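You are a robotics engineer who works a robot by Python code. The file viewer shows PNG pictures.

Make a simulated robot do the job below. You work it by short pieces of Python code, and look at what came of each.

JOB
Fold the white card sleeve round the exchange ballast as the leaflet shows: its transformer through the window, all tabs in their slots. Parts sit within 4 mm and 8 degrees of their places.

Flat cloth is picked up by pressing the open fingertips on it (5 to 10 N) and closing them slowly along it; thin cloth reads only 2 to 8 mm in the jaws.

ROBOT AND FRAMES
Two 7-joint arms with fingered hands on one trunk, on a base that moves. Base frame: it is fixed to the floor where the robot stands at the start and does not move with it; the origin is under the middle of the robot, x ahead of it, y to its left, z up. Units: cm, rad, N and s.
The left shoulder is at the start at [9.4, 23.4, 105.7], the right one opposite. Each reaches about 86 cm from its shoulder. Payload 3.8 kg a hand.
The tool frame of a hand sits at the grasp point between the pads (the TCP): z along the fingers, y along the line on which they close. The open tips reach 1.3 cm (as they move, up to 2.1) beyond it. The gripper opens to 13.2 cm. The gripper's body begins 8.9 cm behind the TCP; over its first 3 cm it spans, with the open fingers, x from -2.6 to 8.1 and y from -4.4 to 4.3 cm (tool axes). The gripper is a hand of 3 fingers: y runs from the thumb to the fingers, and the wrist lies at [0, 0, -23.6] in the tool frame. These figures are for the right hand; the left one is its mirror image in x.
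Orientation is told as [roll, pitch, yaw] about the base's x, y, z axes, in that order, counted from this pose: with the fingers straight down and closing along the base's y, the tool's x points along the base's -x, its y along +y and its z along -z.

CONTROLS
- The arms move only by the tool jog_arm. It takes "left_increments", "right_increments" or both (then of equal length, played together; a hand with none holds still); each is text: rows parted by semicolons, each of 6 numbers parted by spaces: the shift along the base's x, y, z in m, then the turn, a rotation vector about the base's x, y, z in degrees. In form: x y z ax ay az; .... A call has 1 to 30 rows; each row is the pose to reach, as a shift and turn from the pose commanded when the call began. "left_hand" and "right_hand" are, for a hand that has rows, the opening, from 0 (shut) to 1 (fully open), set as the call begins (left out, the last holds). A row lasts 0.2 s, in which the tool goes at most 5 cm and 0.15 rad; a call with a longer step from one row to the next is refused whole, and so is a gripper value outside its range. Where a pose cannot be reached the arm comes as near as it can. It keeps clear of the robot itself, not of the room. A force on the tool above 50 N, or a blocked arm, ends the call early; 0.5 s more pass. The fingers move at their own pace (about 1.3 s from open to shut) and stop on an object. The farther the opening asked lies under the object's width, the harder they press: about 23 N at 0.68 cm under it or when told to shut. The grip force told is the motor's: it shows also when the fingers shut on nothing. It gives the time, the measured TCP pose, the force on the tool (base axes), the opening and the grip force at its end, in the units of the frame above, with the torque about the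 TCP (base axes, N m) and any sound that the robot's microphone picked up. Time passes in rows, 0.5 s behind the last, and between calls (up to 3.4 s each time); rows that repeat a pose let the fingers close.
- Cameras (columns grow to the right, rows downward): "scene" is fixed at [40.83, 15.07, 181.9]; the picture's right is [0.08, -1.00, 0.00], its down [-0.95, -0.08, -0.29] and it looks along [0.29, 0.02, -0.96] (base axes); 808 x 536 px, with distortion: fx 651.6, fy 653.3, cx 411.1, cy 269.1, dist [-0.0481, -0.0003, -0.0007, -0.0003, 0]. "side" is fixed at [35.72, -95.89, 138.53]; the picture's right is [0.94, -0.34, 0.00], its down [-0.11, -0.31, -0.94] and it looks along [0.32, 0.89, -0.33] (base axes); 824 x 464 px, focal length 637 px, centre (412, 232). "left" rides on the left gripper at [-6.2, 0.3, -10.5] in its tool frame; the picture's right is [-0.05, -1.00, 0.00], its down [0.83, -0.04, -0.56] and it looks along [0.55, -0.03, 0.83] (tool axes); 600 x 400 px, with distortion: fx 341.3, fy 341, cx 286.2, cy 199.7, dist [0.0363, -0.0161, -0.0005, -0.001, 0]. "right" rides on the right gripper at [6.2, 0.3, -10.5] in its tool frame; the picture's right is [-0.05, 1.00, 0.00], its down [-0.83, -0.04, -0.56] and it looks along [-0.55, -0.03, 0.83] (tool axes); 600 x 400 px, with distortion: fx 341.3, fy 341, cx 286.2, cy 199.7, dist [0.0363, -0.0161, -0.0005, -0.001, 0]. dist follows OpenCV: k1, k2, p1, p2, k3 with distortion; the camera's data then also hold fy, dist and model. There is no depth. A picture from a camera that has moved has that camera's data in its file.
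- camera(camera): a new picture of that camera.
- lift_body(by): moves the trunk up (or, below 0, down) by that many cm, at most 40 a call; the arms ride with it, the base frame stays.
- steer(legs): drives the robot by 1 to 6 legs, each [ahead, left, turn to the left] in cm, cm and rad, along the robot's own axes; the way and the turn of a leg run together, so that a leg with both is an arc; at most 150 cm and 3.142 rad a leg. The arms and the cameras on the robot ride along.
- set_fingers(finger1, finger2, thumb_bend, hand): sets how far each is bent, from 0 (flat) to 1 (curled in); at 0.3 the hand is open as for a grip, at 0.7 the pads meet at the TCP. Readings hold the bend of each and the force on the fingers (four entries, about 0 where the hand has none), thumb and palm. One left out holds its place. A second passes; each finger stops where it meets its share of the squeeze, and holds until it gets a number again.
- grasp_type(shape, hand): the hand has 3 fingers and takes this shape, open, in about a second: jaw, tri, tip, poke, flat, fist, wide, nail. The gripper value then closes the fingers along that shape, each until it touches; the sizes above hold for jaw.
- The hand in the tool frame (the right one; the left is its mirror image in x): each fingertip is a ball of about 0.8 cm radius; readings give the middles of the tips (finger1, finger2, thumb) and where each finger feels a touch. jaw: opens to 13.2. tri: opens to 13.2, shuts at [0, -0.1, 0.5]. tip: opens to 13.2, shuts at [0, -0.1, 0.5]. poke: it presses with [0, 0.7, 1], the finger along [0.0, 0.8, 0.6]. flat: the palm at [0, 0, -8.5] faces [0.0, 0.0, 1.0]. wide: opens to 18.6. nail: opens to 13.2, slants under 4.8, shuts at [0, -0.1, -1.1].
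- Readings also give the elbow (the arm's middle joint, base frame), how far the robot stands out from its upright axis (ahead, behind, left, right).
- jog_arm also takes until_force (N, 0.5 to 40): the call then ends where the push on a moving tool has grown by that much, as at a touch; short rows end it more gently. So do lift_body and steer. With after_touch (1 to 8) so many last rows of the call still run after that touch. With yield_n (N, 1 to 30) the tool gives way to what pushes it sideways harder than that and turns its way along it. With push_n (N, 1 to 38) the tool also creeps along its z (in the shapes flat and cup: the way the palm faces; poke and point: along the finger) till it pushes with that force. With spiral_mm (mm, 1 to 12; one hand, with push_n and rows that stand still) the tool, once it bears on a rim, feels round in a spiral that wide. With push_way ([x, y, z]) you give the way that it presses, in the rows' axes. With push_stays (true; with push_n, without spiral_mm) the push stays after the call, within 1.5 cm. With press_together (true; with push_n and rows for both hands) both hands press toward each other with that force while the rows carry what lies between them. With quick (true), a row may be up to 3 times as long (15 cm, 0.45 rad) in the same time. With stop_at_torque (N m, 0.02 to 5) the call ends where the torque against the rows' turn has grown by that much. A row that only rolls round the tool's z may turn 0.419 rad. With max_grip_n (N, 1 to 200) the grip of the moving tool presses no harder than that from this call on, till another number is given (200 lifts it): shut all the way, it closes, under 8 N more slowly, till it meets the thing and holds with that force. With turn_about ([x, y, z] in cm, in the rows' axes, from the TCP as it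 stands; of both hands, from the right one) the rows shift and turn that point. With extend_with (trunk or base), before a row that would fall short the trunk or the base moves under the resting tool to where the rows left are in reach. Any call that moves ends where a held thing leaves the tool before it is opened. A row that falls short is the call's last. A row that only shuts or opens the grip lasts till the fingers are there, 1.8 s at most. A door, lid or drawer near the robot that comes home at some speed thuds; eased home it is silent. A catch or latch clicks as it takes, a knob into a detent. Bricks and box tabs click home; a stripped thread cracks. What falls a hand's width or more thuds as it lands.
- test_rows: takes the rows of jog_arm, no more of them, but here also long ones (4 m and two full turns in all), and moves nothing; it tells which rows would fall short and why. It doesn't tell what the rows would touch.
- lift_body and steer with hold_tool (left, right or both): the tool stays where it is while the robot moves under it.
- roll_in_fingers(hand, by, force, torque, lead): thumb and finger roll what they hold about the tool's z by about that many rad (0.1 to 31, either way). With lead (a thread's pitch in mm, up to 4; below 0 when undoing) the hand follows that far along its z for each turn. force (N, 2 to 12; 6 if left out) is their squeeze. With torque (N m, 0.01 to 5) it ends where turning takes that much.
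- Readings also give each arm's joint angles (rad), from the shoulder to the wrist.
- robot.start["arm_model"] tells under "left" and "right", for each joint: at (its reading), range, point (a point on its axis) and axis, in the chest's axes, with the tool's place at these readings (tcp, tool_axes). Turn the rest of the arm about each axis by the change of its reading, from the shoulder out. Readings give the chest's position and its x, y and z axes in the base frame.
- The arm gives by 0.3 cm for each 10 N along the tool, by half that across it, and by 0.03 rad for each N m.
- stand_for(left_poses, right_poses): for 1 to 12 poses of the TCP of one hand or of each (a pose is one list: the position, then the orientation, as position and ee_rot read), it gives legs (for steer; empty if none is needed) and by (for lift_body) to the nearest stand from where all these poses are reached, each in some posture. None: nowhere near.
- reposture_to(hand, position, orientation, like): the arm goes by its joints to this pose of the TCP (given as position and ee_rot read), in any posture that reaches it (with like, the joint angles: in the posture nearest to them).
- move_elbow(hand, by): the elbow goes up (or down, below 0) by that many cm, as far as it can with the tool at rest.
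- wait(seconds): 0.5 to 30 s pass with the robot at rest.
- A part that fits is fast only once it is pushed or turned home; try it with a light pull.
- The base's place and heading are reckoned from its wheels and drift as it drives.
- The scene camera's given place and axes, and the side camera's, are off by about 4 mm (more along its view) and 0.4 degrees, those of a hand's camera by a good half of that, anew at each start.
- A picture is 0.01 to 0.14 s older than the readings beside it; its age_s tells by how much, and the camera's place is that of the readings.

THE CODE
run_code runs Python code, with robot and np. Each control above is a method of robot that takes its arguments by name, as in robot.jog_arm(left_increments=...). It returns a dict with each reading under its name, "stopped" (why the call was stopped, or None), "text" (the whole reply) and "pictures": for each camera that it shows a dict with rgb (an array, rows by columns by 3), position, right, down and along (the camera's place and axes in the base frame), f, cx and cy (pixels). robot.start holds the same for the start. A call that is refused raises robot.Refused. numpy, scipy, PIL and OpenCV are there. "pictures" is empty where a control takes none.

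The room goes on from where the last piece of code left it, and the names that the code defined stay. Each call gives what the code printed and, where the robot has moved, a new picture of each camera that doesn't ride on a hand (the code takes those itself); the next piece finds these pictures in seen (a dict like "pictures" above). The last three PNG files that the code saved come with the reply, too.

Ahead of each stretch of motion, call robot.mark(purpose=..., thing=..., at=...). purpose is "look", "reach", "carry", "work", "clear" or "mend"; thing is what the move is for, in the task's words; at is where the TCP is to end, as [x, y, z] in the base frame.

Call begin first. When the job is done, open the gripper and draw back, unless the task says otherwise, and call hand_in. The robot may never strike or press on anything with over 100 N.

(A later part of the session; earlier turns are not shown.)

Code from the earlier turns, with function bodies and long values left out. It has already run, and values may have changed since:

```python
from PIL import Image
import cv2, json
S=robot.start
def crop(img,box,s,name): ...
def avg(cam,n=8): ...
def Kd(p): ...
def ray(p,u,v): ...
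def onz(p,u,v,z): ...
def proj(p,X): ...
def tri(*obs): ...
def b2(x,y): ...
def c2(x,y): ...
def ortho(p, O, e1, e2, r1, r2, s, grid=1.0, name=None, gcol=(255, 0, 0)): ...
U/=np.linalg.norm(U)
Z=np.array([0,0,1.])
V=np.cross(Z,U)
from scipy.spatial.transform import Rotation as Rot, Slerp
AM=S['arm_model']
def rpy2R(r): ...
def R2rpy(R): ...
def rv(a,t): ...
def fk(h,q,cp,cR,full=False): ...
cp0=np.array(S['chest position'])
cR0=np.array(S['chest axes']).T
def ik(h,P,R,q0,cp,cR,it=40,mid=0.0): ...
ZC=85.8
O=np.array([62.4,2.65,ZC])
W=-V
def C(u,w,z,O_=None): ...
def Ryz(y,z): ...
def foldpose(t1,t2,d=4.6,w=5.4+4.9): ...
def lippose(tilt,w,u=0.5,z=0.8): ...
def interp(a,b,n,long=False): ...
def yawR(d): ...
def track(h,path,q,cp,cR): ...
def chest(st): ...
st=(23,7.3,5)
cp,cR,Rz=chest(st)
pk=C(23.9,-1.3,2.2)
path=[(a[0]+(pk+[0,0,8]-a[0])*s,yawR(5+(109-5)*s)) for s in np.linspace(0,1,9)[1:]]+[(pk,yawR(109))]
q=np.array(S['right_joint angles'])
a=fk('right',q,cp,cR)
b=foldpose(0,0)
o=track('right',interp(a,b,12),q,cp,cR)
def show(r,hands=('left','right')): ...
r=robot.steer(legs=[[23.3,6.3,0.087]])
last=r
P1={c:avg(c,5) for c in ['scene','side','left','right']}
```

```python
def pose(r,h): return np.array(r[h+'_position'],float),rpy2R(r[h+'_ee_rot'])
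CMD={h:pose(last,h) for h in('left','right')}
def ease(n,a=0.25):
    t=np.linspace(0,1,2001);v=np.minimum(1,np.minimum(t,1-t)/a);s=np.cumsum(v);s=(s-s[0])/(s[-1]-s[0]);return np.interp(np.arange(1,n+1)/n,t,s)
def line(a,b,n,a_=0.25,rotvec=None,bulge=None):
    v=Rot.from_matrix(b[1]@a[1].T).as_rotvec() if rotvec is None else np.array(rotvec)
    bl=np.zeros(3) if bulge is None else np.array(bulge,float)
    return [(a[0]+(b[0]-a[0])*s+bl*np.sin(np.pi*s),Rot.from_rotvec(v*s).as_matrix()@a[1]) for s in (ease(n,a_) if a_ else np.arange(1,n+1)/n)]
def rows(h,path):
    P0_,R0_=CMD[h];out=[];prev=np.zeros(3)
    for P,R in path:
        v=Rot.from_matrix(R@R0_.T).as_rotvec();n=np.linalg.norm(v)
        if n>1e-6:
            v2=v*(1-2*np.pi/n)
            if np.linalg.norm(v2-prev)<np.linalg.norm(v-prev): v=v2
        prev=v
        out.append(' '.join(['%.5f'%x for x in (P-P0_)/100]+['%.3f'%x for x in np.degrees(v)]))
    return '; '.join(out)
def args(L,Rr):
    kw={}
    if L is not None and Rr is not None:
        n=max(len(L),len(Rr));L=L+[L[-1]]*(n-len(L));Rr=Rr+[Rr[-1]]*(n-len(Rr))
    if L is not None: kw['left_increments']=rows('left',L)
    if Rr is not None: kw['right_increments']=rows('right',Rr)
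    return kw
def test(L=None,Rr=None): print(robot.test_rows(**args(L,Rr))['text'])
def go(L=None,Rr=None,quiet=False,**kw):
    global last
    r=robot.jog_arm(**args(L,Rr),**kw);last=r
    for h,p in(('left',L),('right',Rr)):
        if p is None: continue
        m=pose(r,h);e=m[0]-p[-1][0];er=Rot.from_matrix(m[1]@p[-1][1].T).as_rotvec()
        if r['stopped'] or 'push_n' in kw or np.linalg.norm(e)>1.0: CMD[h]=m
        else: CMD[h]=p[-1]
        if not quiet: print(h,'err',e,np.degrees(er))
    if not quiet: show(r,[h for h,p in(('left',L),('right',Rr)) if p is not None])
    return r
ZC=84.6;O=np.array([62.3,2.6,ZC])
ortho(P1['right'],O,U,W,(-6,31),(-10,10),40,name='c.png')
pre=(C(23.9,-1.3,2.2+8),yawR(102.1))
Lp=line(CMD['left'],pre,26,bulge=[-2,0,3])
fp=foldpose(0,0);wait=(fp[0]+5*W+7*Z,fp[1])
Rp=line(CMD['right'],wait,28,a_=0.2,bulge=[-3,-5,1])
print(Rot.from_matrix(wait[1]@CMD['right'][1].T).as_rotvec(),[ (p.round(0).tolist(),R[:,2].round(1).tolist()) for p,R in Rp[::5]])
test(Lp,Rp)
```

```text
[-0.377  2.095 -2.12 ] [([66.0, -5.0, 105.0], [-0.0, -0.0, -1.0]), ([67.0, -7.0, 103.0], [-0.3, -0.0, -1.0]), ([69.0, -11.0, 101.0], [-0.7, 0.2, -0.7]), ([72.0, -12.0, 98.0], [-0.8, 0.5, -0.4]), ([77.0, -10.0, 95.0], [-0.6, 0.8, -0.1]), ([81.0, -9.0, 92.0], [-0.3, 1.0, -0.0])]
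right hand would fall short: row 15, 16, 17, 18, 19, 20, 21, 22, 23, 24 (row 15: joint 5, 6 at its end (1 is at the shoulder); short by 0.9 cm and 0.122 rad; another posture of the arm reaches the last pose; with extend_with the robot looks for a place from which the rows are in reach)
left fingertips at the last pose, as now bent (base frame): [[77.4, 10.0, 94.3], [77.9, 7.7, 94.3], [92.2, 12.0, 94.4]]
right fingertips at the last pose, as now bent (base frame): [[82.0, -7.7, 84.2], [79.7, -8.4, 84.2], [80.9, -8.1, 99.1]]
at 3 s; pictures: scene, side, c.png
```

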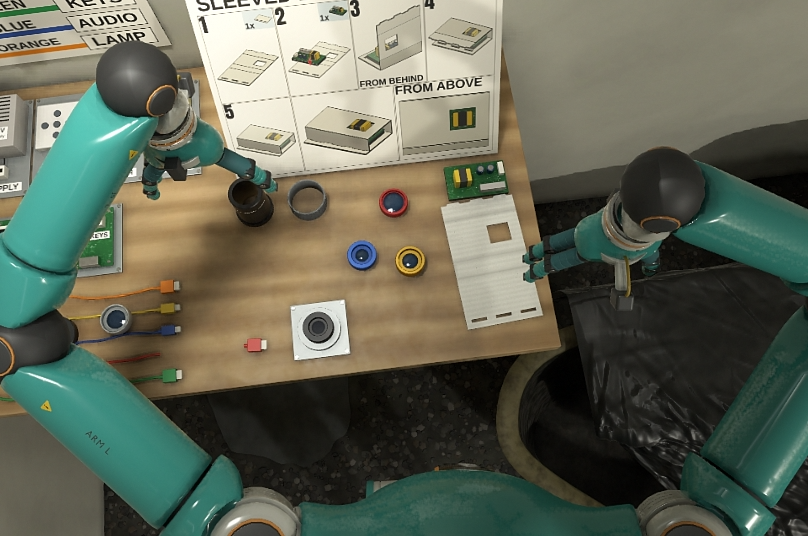

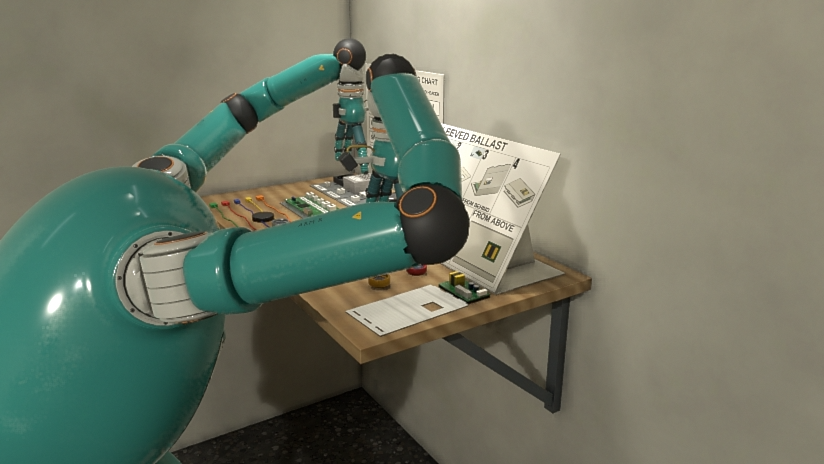

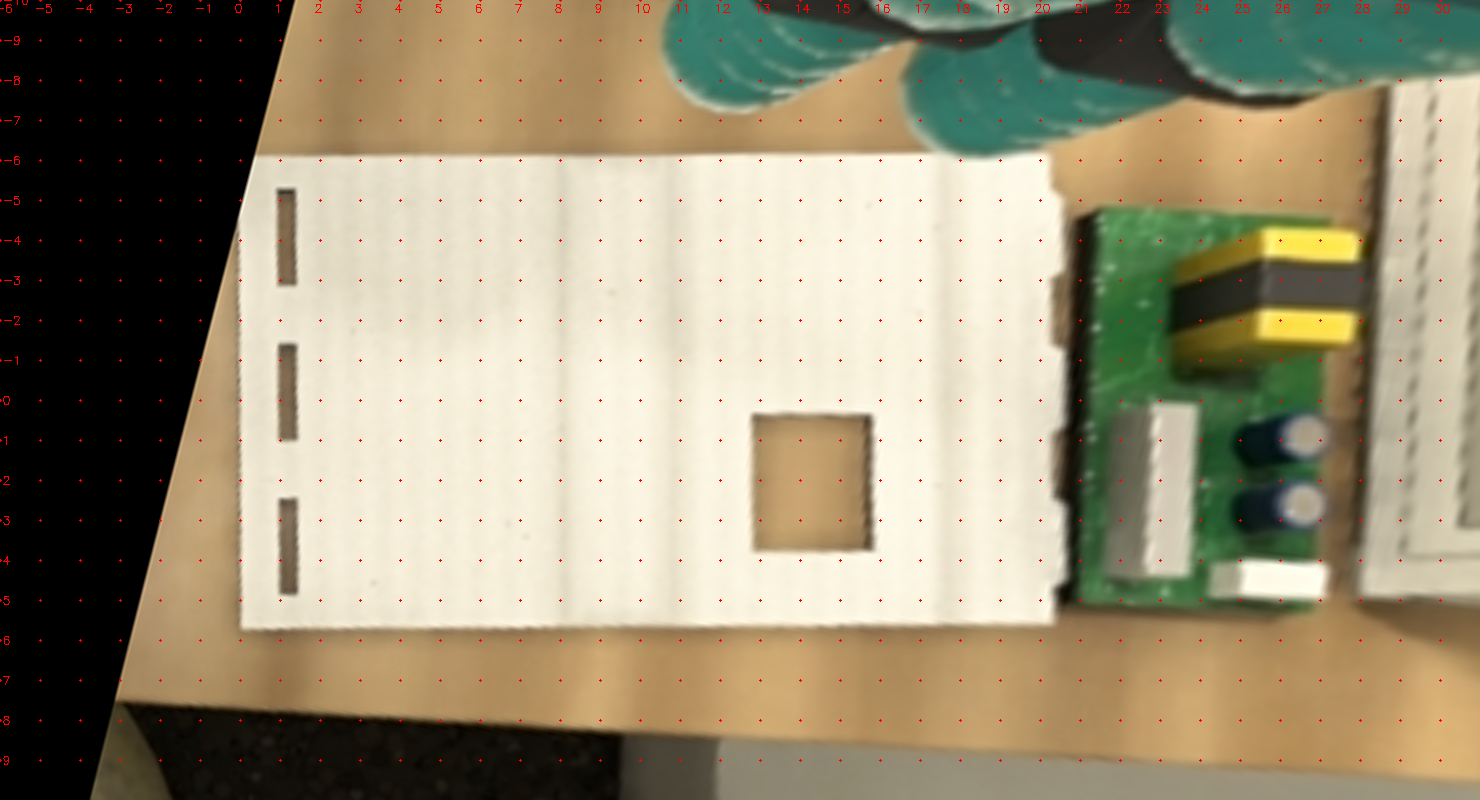

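```python
def swing(a,b,n,a_=0.2,bulge=(0,0,0),twist_sign=None):
    za,zb=a[1][:,2],b[1][:,2];ax=np.cross(za,zb);an=np.arctan2(np.linalg.norm(ax),za@zb);ax=ax/(np.linalg.norm(ax)+1e-12)
    Rm=Rot.from_rotvec(ax*an).as_matrix()@a[1];D=Rm.T@b[1];tw=np.arctan2(D[1,0],D[0,0])
    if twist_sign and np.sign(tw)!=twist_sign: tw+=twist_sign*2*np.pi
    return [(a[0]+(b[0]-a[0])*s+np.array(bulge)*np.sin(np.pi*s),Rot.from_rotvec(ax*an*s).as_matrix()@a[1]@rv([0,0,1],tw*s)) for s in ease(n,a_)],tw
cp=np.array(last['chest position']);cR=np.array(last['chest axes']).T
Rp,tw=swing(CMD['right'],wait,30,0.18,bulge=[-2,-4,1]);print(tw)
o=track('right',Rp[::3]+Rp[-1:],np.array(last['right_joint angles']),cp,cR)
for x in o: print(x[0].round(2),round(x[1],2))
Lp=line(CMD['left'],pre,30,bulge=[-2,0,3])
test(Lp,Rp)
```

```text
2.947128161435584
[ 2.54  1.29 -1.39  1.95  2.16 -1.74 -0.3 ] 0.0
[ 2.52  1.37 -1.4   1.95  2.18 -1.68 -0.21] 0.0
[ 2.45  1.5  -1.43  1.94  2.25 -1.56 -0.03] 0.0
[ 2.37  1.61 -1.48  1.9   2.35 -1.45  0.13] 0.0
[ 2.29  1.66 -1.54  1.82  2.49 -1.36  0.27] 0.0
[ 2.06  1.66 -1.44  1.71  2.64 -1.33  0.44] 0.0
[ 1.48  1.53 -0.83  1.57  2.64 -1.41  0.77] 0.0
[ 1.24  1.29 -0.49  1.4   2.56 -1.52  1.14] 0.0
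[ 1.2   1.08 -0.38  1.2   2.54 -1.61  1.44] 0.0
[ 1.22  0.96 -0.35  1.03  2.54 -1.68  1.61] 0.0
[ 1.23  0.94 -0.35  1.    2.55 -1.69  1.64] 0.0
every row is in reach
left fingertips at the last pose, as now bent (base frame): [[77.4, 10.0, 94.3], [77.9, 7.7, 94.3], [92.2, 12.0, 94.4]]
right fingertips at the last pose, as now bent (base frame): [[82.0, -7.7, 84.2], [79.7, -8.4, 84.2], [80.9, -8.1, 99.1]]
at 3 s; pictures: scene, side
```

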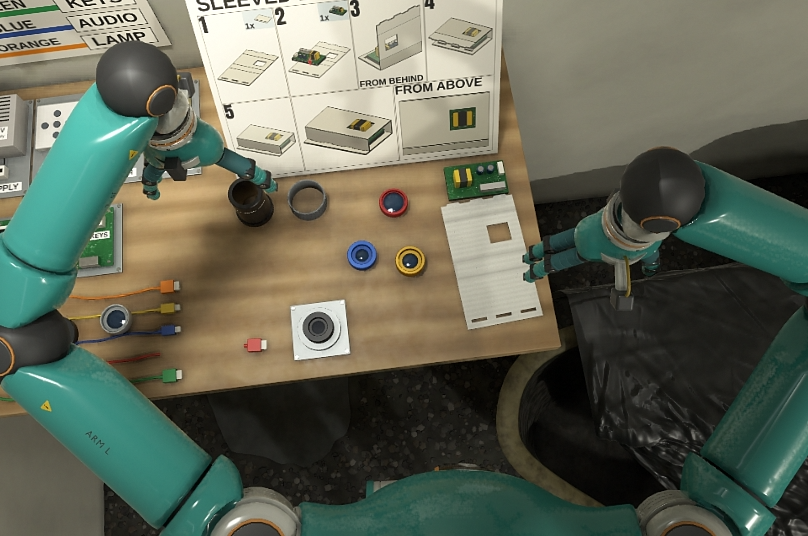

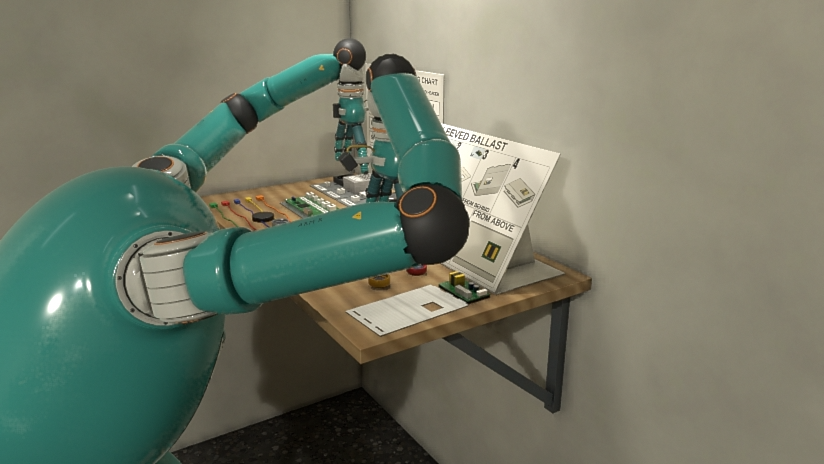

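```python
robot.mark(purpose="reach",thing="exchange ballast",at=pre[0].round(1).tolist())
r=go(Lp,Rp,left_hand=0.38,right_hand=0.2)
print(r['chest position'])
P2={c:avg(c,5) for c in ['scene','side','left','right']}
crop(P2['right']['rgb'],(0,0,600,400),2.4,'a.png')
crop(P2['left']['rgb'],(0,0,600,400),2.4,'b.png')
```

```text
left err [0.016 0.175 0.04 ] [-0.092  0.156  0.001]
right err [-0.156 -0.119 -0.06 ] [-0.17   0.011  0.247]
t 9.5 stopped None
left pos [84.97, 10.5, 94.84] rot [0.003, 0.001, 1.782] F [0.8, 0.0, -0.4] M [0.0, -0.02, -0.01] gap 4.92 grip 0.0
   tips [[-1.25, 3.29, 0.51], [1.23, 3.27, 0.49], [0.03, -3.37, 0.39]] ff [0.0, 0.1, 0.0, 0.0, 0.0, 0.0] q [2.363, 0.459, -1.515, 0.803, -1.241, 1.656, 0.979]
right pos [81.09, -8.55, 91.54] rot [-1.568, -0.001, -2.863] F [-0.6, 0.0, -0.6] M [0.0, -0.04, 0.0] gap 2.67 grip 0.1
   tips [[1.18, 2.07, 0.45], [-1.23, 2.1, 0.55], [-0.05, -2.2, 0.37]] ff [0.0, 0.1, 0.0, 0.0, 0.0, 0.1] q [1.288, 1.042, -0.593, 1.009, 2.74, -1.639, 1.539]
  > left joints allow a turn about the tool's z of: [4.014, -2.094]
  > right joints allow a turn about the tool's z of: [1.396, -4.887]
[27.93, 7.8, 104.8]
at 9 s; pictures: scene, side, a.png, b.png
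```

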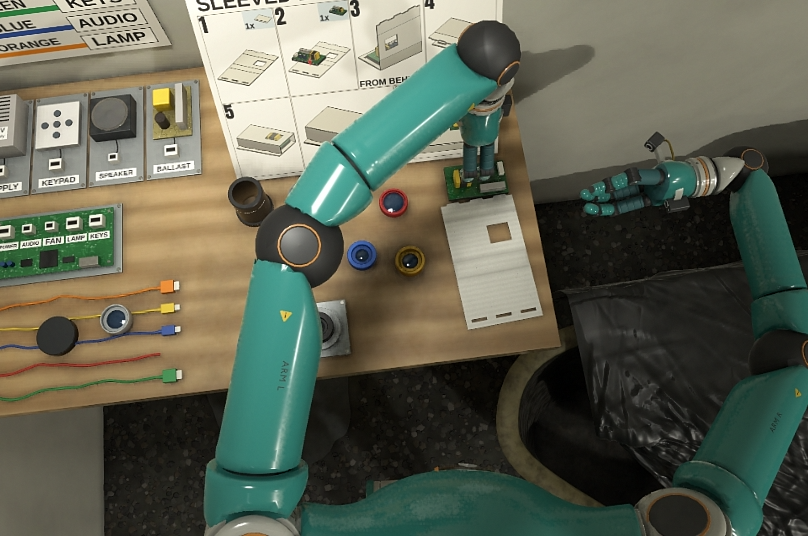

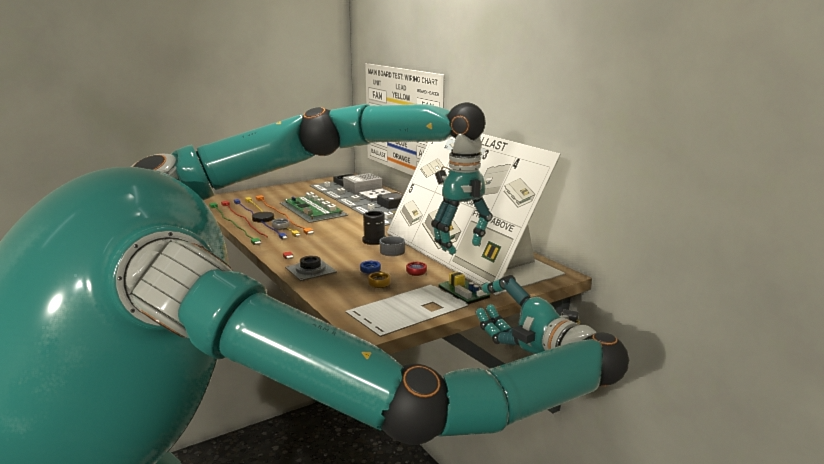

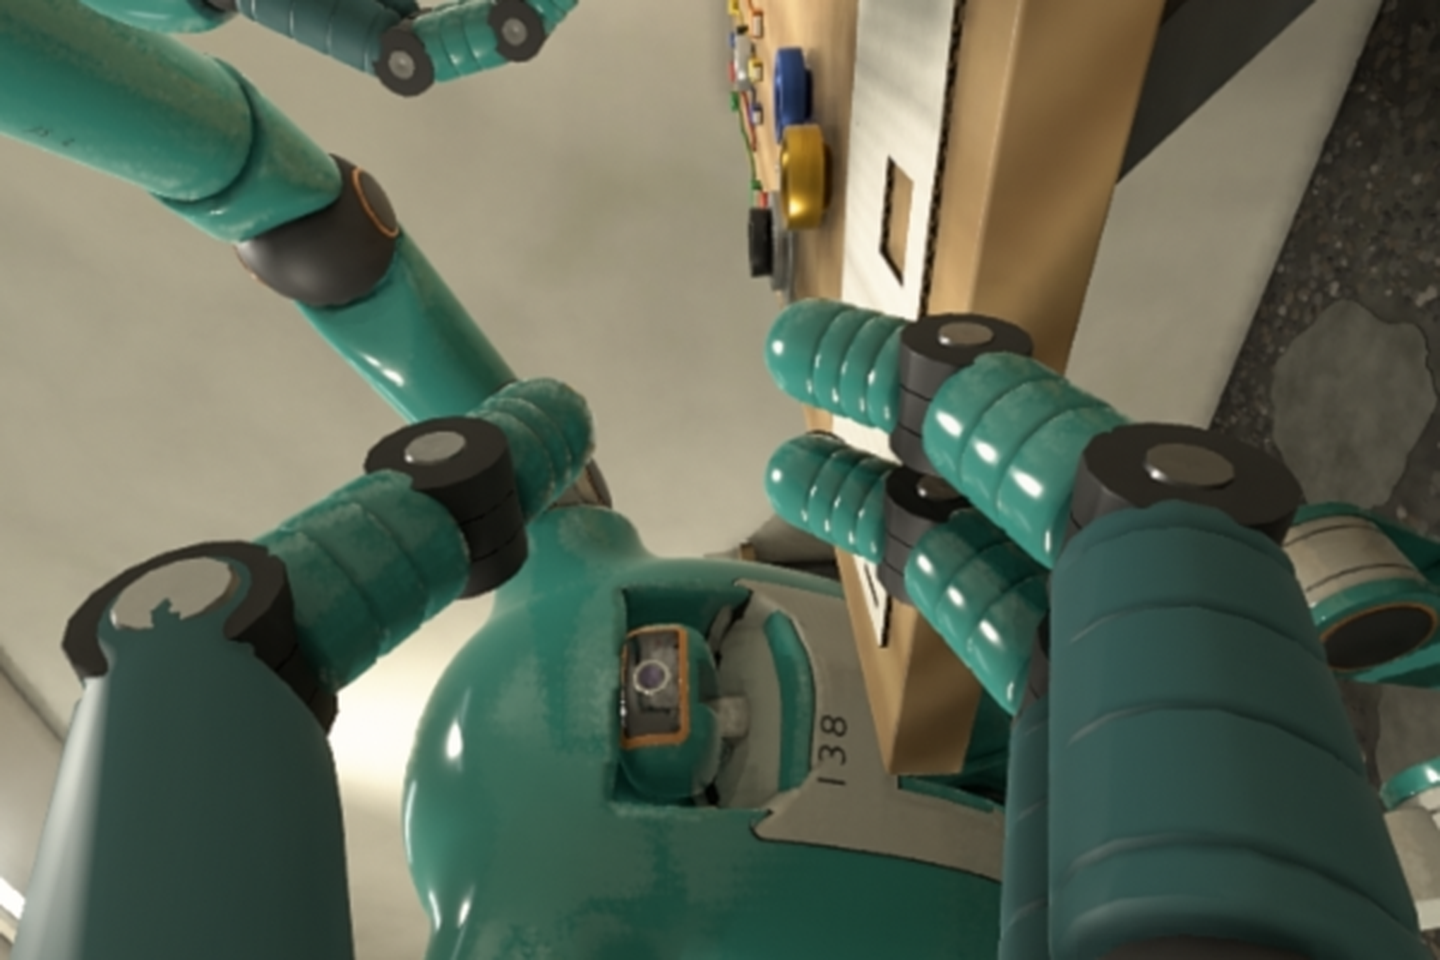

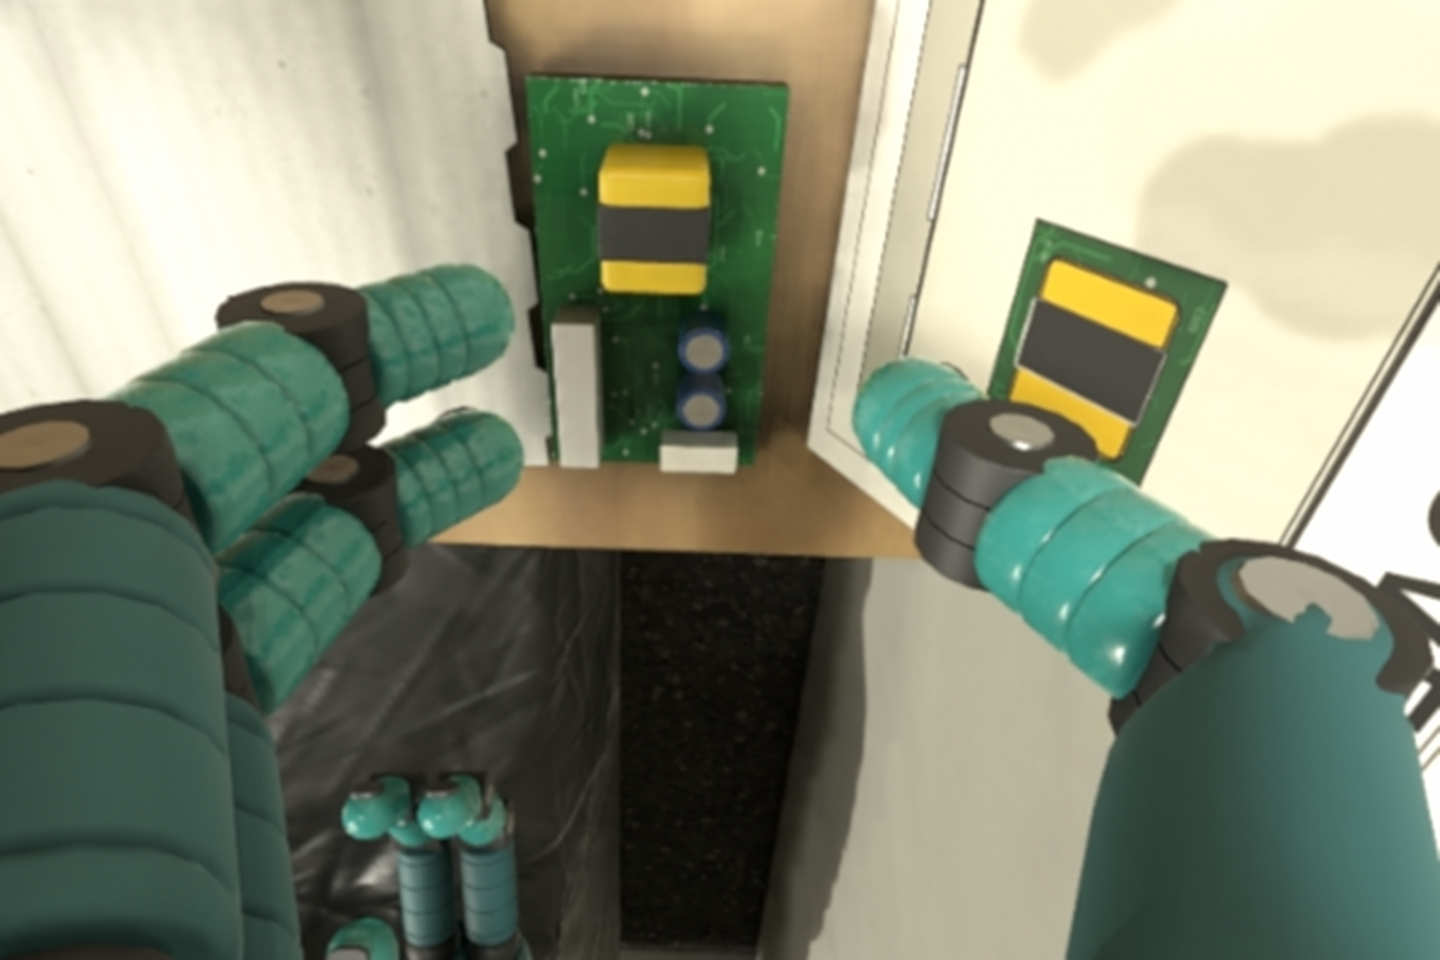

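```python
def o24(p,x,y): return (p,x/2.4-.5,y/2.4-.5)
def cf(X): d=np.array(X)-O; return np.array([d@U,d@W,d[2]])
def tips(r,h):
    P,R=pose(r,h);return np.array(r[h+'_fingertips'])@R.T+P
def overlay(p,pts,rad=None,s=2.4,name='a.png',lines=None,box=None):
    box=box or (0,0,p['rgb'].shape[1],p['rgb'].shape[0])
    im=np.array(Image.fromarray(p['rgb']).crop(box).resize((int((box[2]-box[0])*s),int((box[3]-box[1])*s)),Image.LANCZOS))
    T=lambda X:((proj(p,X)+.5-np.array(box[:2]))*s-.5)
    for X in pts:
        u,v=T(X)[0]
        if rad:
            d=X-p['position'];d/=np.linalg.norm(d);e1=np.cross(d,p['down']);e1/=np.linalg.norm(e1);e2=np.cross(d,e1)
            cc=T([X+rad*(np.cos(t)*e1+np.sin(t)*e2) for t in np.linspace(0,6.283,40)])
            cv2.polylines(im,[np.int32(cc*8)],True,(255,0,0),1,cv2.LINE_AA,3)
        cv2.circle(im,(int(round(u)),int(round(v))),2,(255,0,0),-1)
    for L in (lines or []):
        L=np.array(L);LL=np.concatenate([np.linspace(L[i],L[i+1],8) for i in range(len(L)-1)])
        cv2.polylines(im,[np.int32(T(LL)*8)],False,(255,0,255),1,cv2.LINE_AA,3)
    Image.fromarray(im).save(name)
A,B,Lc=P1['right'],P2['right'],P2['left']
for n,obs in [('win near-right',[o24(A,850,402),o24(B,903,287)]),('win far-right',[o24(A,861,461),o24(B,914,181)]),('win far-left',[o24(A,938,443),o24(B,889,154)]),('win near-left',[o24(A,934,384),o24(B,878,256)]),('corner nr',[o24(A,743,90),o24(B,881,648)]),
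   ('pcb near-left',[o24(A,1063,522),o24(Lc,526,78)]),('pcb far-right',[o24(A,860,641),o24(Lc,754,464)]),('tab1 left',[o24(A,1077,499),o24(Lc,504,46)]),('card far right',[o24(A,833,546),o24(Lc,549,466)]),
   ('cap1',[o24(A,943,623),o24(Lc,704,352)]),('cap2',[o24(A,909,628),o24(Lc,702,411)]),('core top',[o24(A,1021,613),o24(Lc,654,235)]),('sink a',[o24(A,956,565),o24(Lc,551,323)])]:
    X,e=tri(*obs);print(n,X,cf(X),e)
overlay(B,tips(last,'right'),0.8,name='a.png');overlay(Lc,tips(last,'left'),0.8,name='b.png')
def ontool(p,r,h,x,y,x0):
    P,R=pose(r,h);d=R.T@ray(*o24(p,x,y));o=R.T@(p['position']-P);return o+d*(x0-o[0])/d[0]
print('thumb dip,pip',ontool(B,last,'right',435,447,0.95),ontool(B,last,'right',175,590,1.1))
print('finger dip,pip',ontool(B,last,'right',966,334,2.1),ontool(B,last,'right',1190,463,2.25))
```

```text
win near-right [75.283  2.306 85.437] [12.418  3.799  0.837] [array([0.7, 0.9]), array([0.8, 1.4])]
win far-right [78.091  3.136 85.446] [15.346  3.761  0.846] [array([0.4, 0.6]), array([0.6, 1. ])]
win far-left [77.145  6.281 85.413] [15.288  0.478  0.813] [array([0.5, 0.7]), array([0.7, 1.1])]
win near-left [74.246  5.477 85.533] [12.278  0.466  0.933] [array([0.1, 0.1]), array([0.1, 0.2])]
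corner nr [63.747 -2.845 85.458] [-0.082  5.633  0.858] [array([0.9, 0.6]), array([0.2, 1.1])]
pcb near-left [80.75  12.883 85.449] [20.546 -4.901  0.849] [array([ 3.3, -1.9]), array([4. , 7.4])]
pcb far-right [88.503  4.725 85.288] [25.799  5.052  0.688] [array([ 1.3, -1.9]), array([2.1, 3.4])]
tab1 left [80.01  13.392 84.844] [19.971 -5.592  0.244] [array([ 2. , -1.1]), array([2.4, 4.4])]
card far right [82.831  2.779 84.845] [19.812  5.389  0.245] [array([ 1.8, -2.2]), array([2.4, 3.9])]
cap1 [86.047  8.179 86.437] [24.37   1.062  1.837] [array([ 2. , -2.2]), array([2.8, 4.9])]
cap2 [86.422  6.594 86.454] [24.302  2.689  1.854] [array([ 1.6, -2.1]), array([2.5, 4.2])]
core top [84.136 11.029 87.717] [23.303 -2.199  3.117] [array([ 2.8, -2.3]), array([3.7, 6.8])]
sink a [82.291  8.013 86.682] [20.709  0.204  2.082] [array([ 2.7, -2.5]), array([3.6, 5.9])]
thumb dip,pip [ 0.95  -3.131 -1.523] [ 1.1   -4.902 -4.286]
finger dip,pip [ 2.1    3.382 -1.406] [ 2.25   4.336 -4.537]
at 9 s; pictures: a.png, b.png
```

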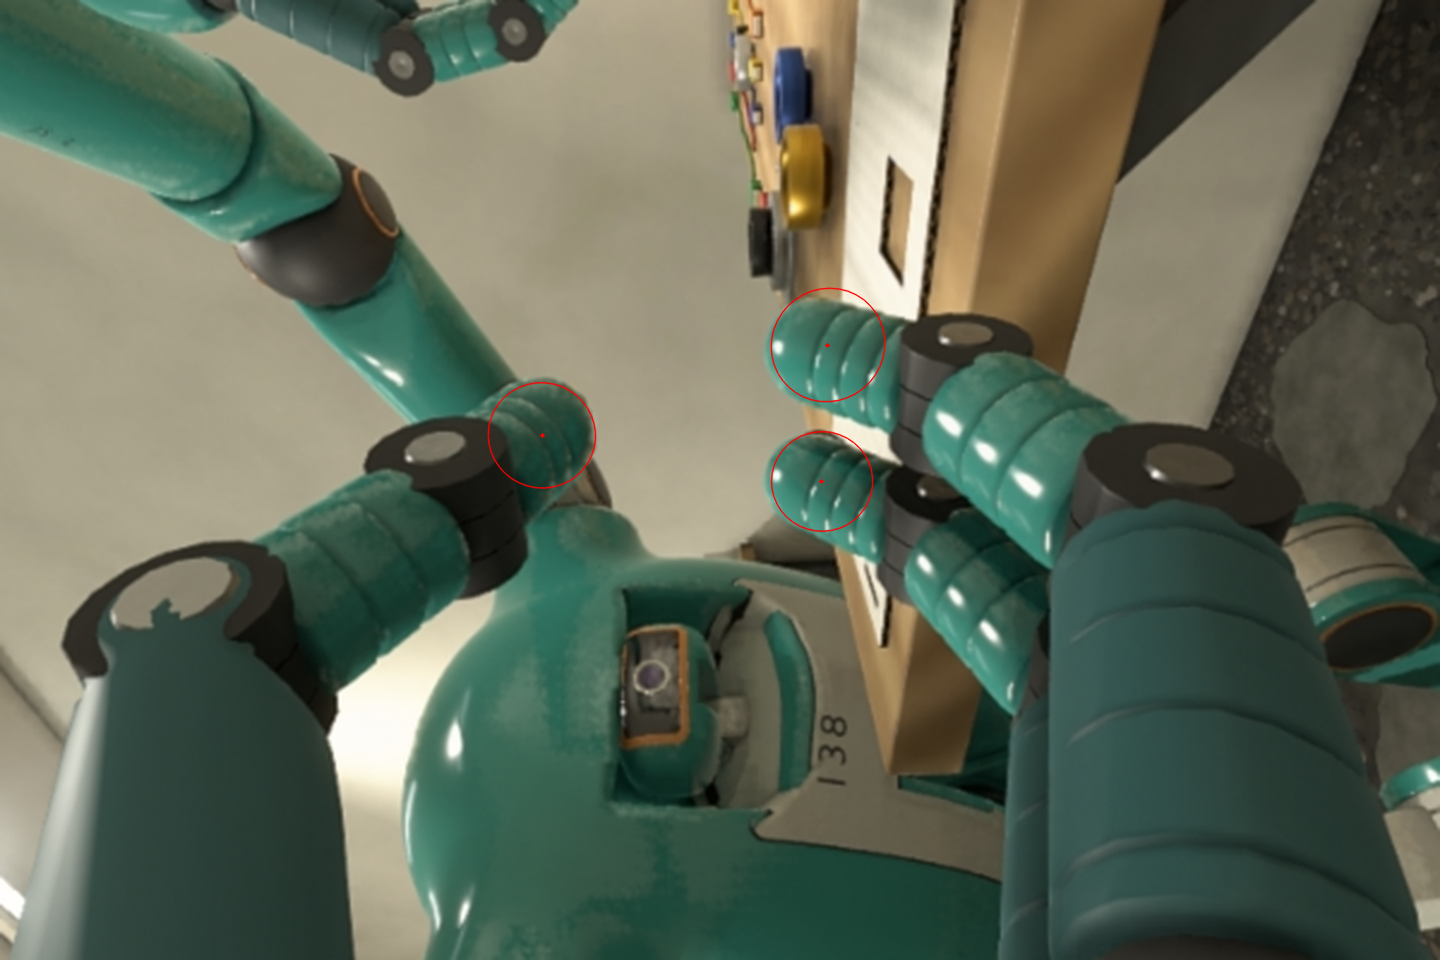

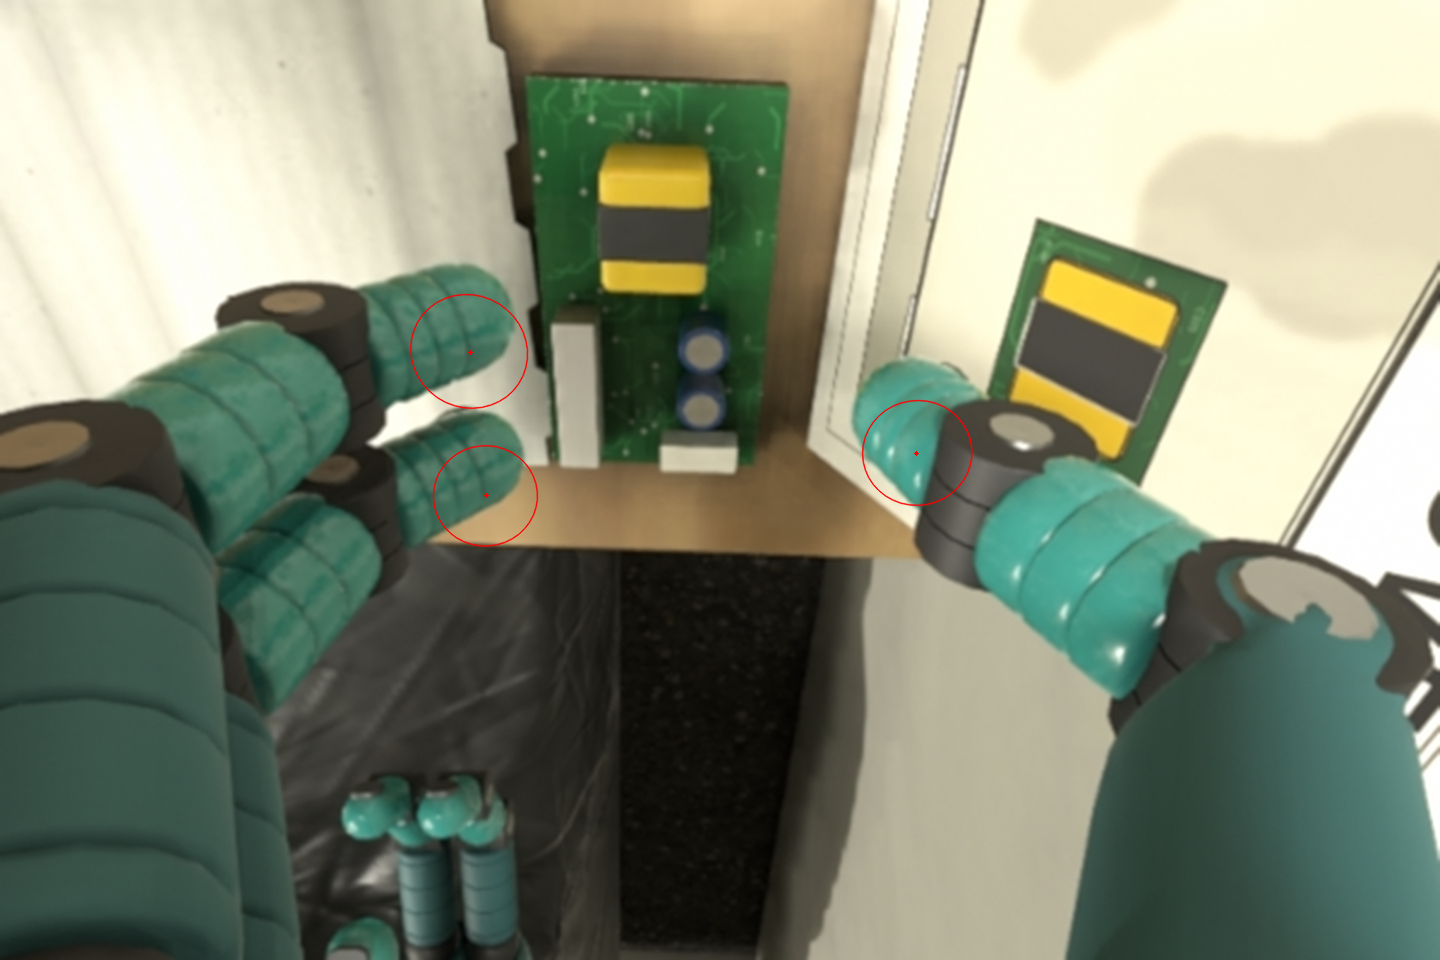

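```python
def gridcrop(img,box,s,name=None,step=10):
    im=np.array(Image.fromarray(img).crop(box).resize((int((box[2]-box[0])*s),int((box[3]-box[1])*s)),Image.LANCZOS))
    if name: Image.fromarray(im).save(name)
    return im
def tealness(img):
    f=img.astype(float);return ((f[...,1]+f[...,2])/2-f[...,0])/(f.sum(-1)/3+20)
from scipy.ndimage import map_coordinates,gaussian_filter
def capedge(p,c,rpx,a0,a1):
    T=gaussian_filter(tealness(p['rgb']),0.6);out=[]
    for a in np.radians(np.linspace(a0,a1,25)):
        rr=np.arange(rpx-7,rpx+7,0.2);xs=c[0]+rr*np.cos(a);ys=c[1]-rr*np.sin(a)
        f=p['rgb'].astype(float);v=np.stack([map_coordinates(f[...,k],[ys,xs],order=1) for k in range(3)],1)
        g=np.linalg.norm(np.gradient(gaussian_filter(v,(3,0)),axis=0),axis=1);i=np.argmax(g);out.append((xs[i],ys[i]))
    return np.array(out)
caps={'L2':(Lc,[((190,133),23,-70,100),((196,191),21,-70,55),((378,172),22,85,200)]),
      'R2':(B,[((343,146),22,100,250),((340,199),20,110,240),((224,180),22,-40,110)]),
      'L1':(P1['left'],[((63,127),24,-10,110),((83,187),22,-10,100),((492,177),23,70,200)]),
      'R1':(A,[((493,140),24,80,200),((476,196),21,85,200),((86,186),24,-10,110)])}
CE={};ims=[]
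for k,(p,cs) in caps.items():
    CE[k]=[capedge(p,*c) for c in cs];row=[]
    for c,e in zip(cs,CE[k]):
        b=(c[0][0]-35,c[0][1]-35,c[0][0]+35,c[0][1]+35);im=gridcrop(p['rgb'],b,4)
        for x,y in e: cv2.circle(im,(int((x-b[0]+.5)*4),int((y-b[1]+.5)*4)),1,(255,0,0),-1)
        row.append(im)
    ims.append(np.hstack(row))
Image.fromarray(np.vstack(ims)).save('a.png')
gridcrop(Lc['rgb'],(190,10,350,210),6,'b.png')
gridcrop(A['rgb'],(330,150,470,280),9,'c.png')
```

```text
at 9 s; pictures: a.png, b.png, c.png
```

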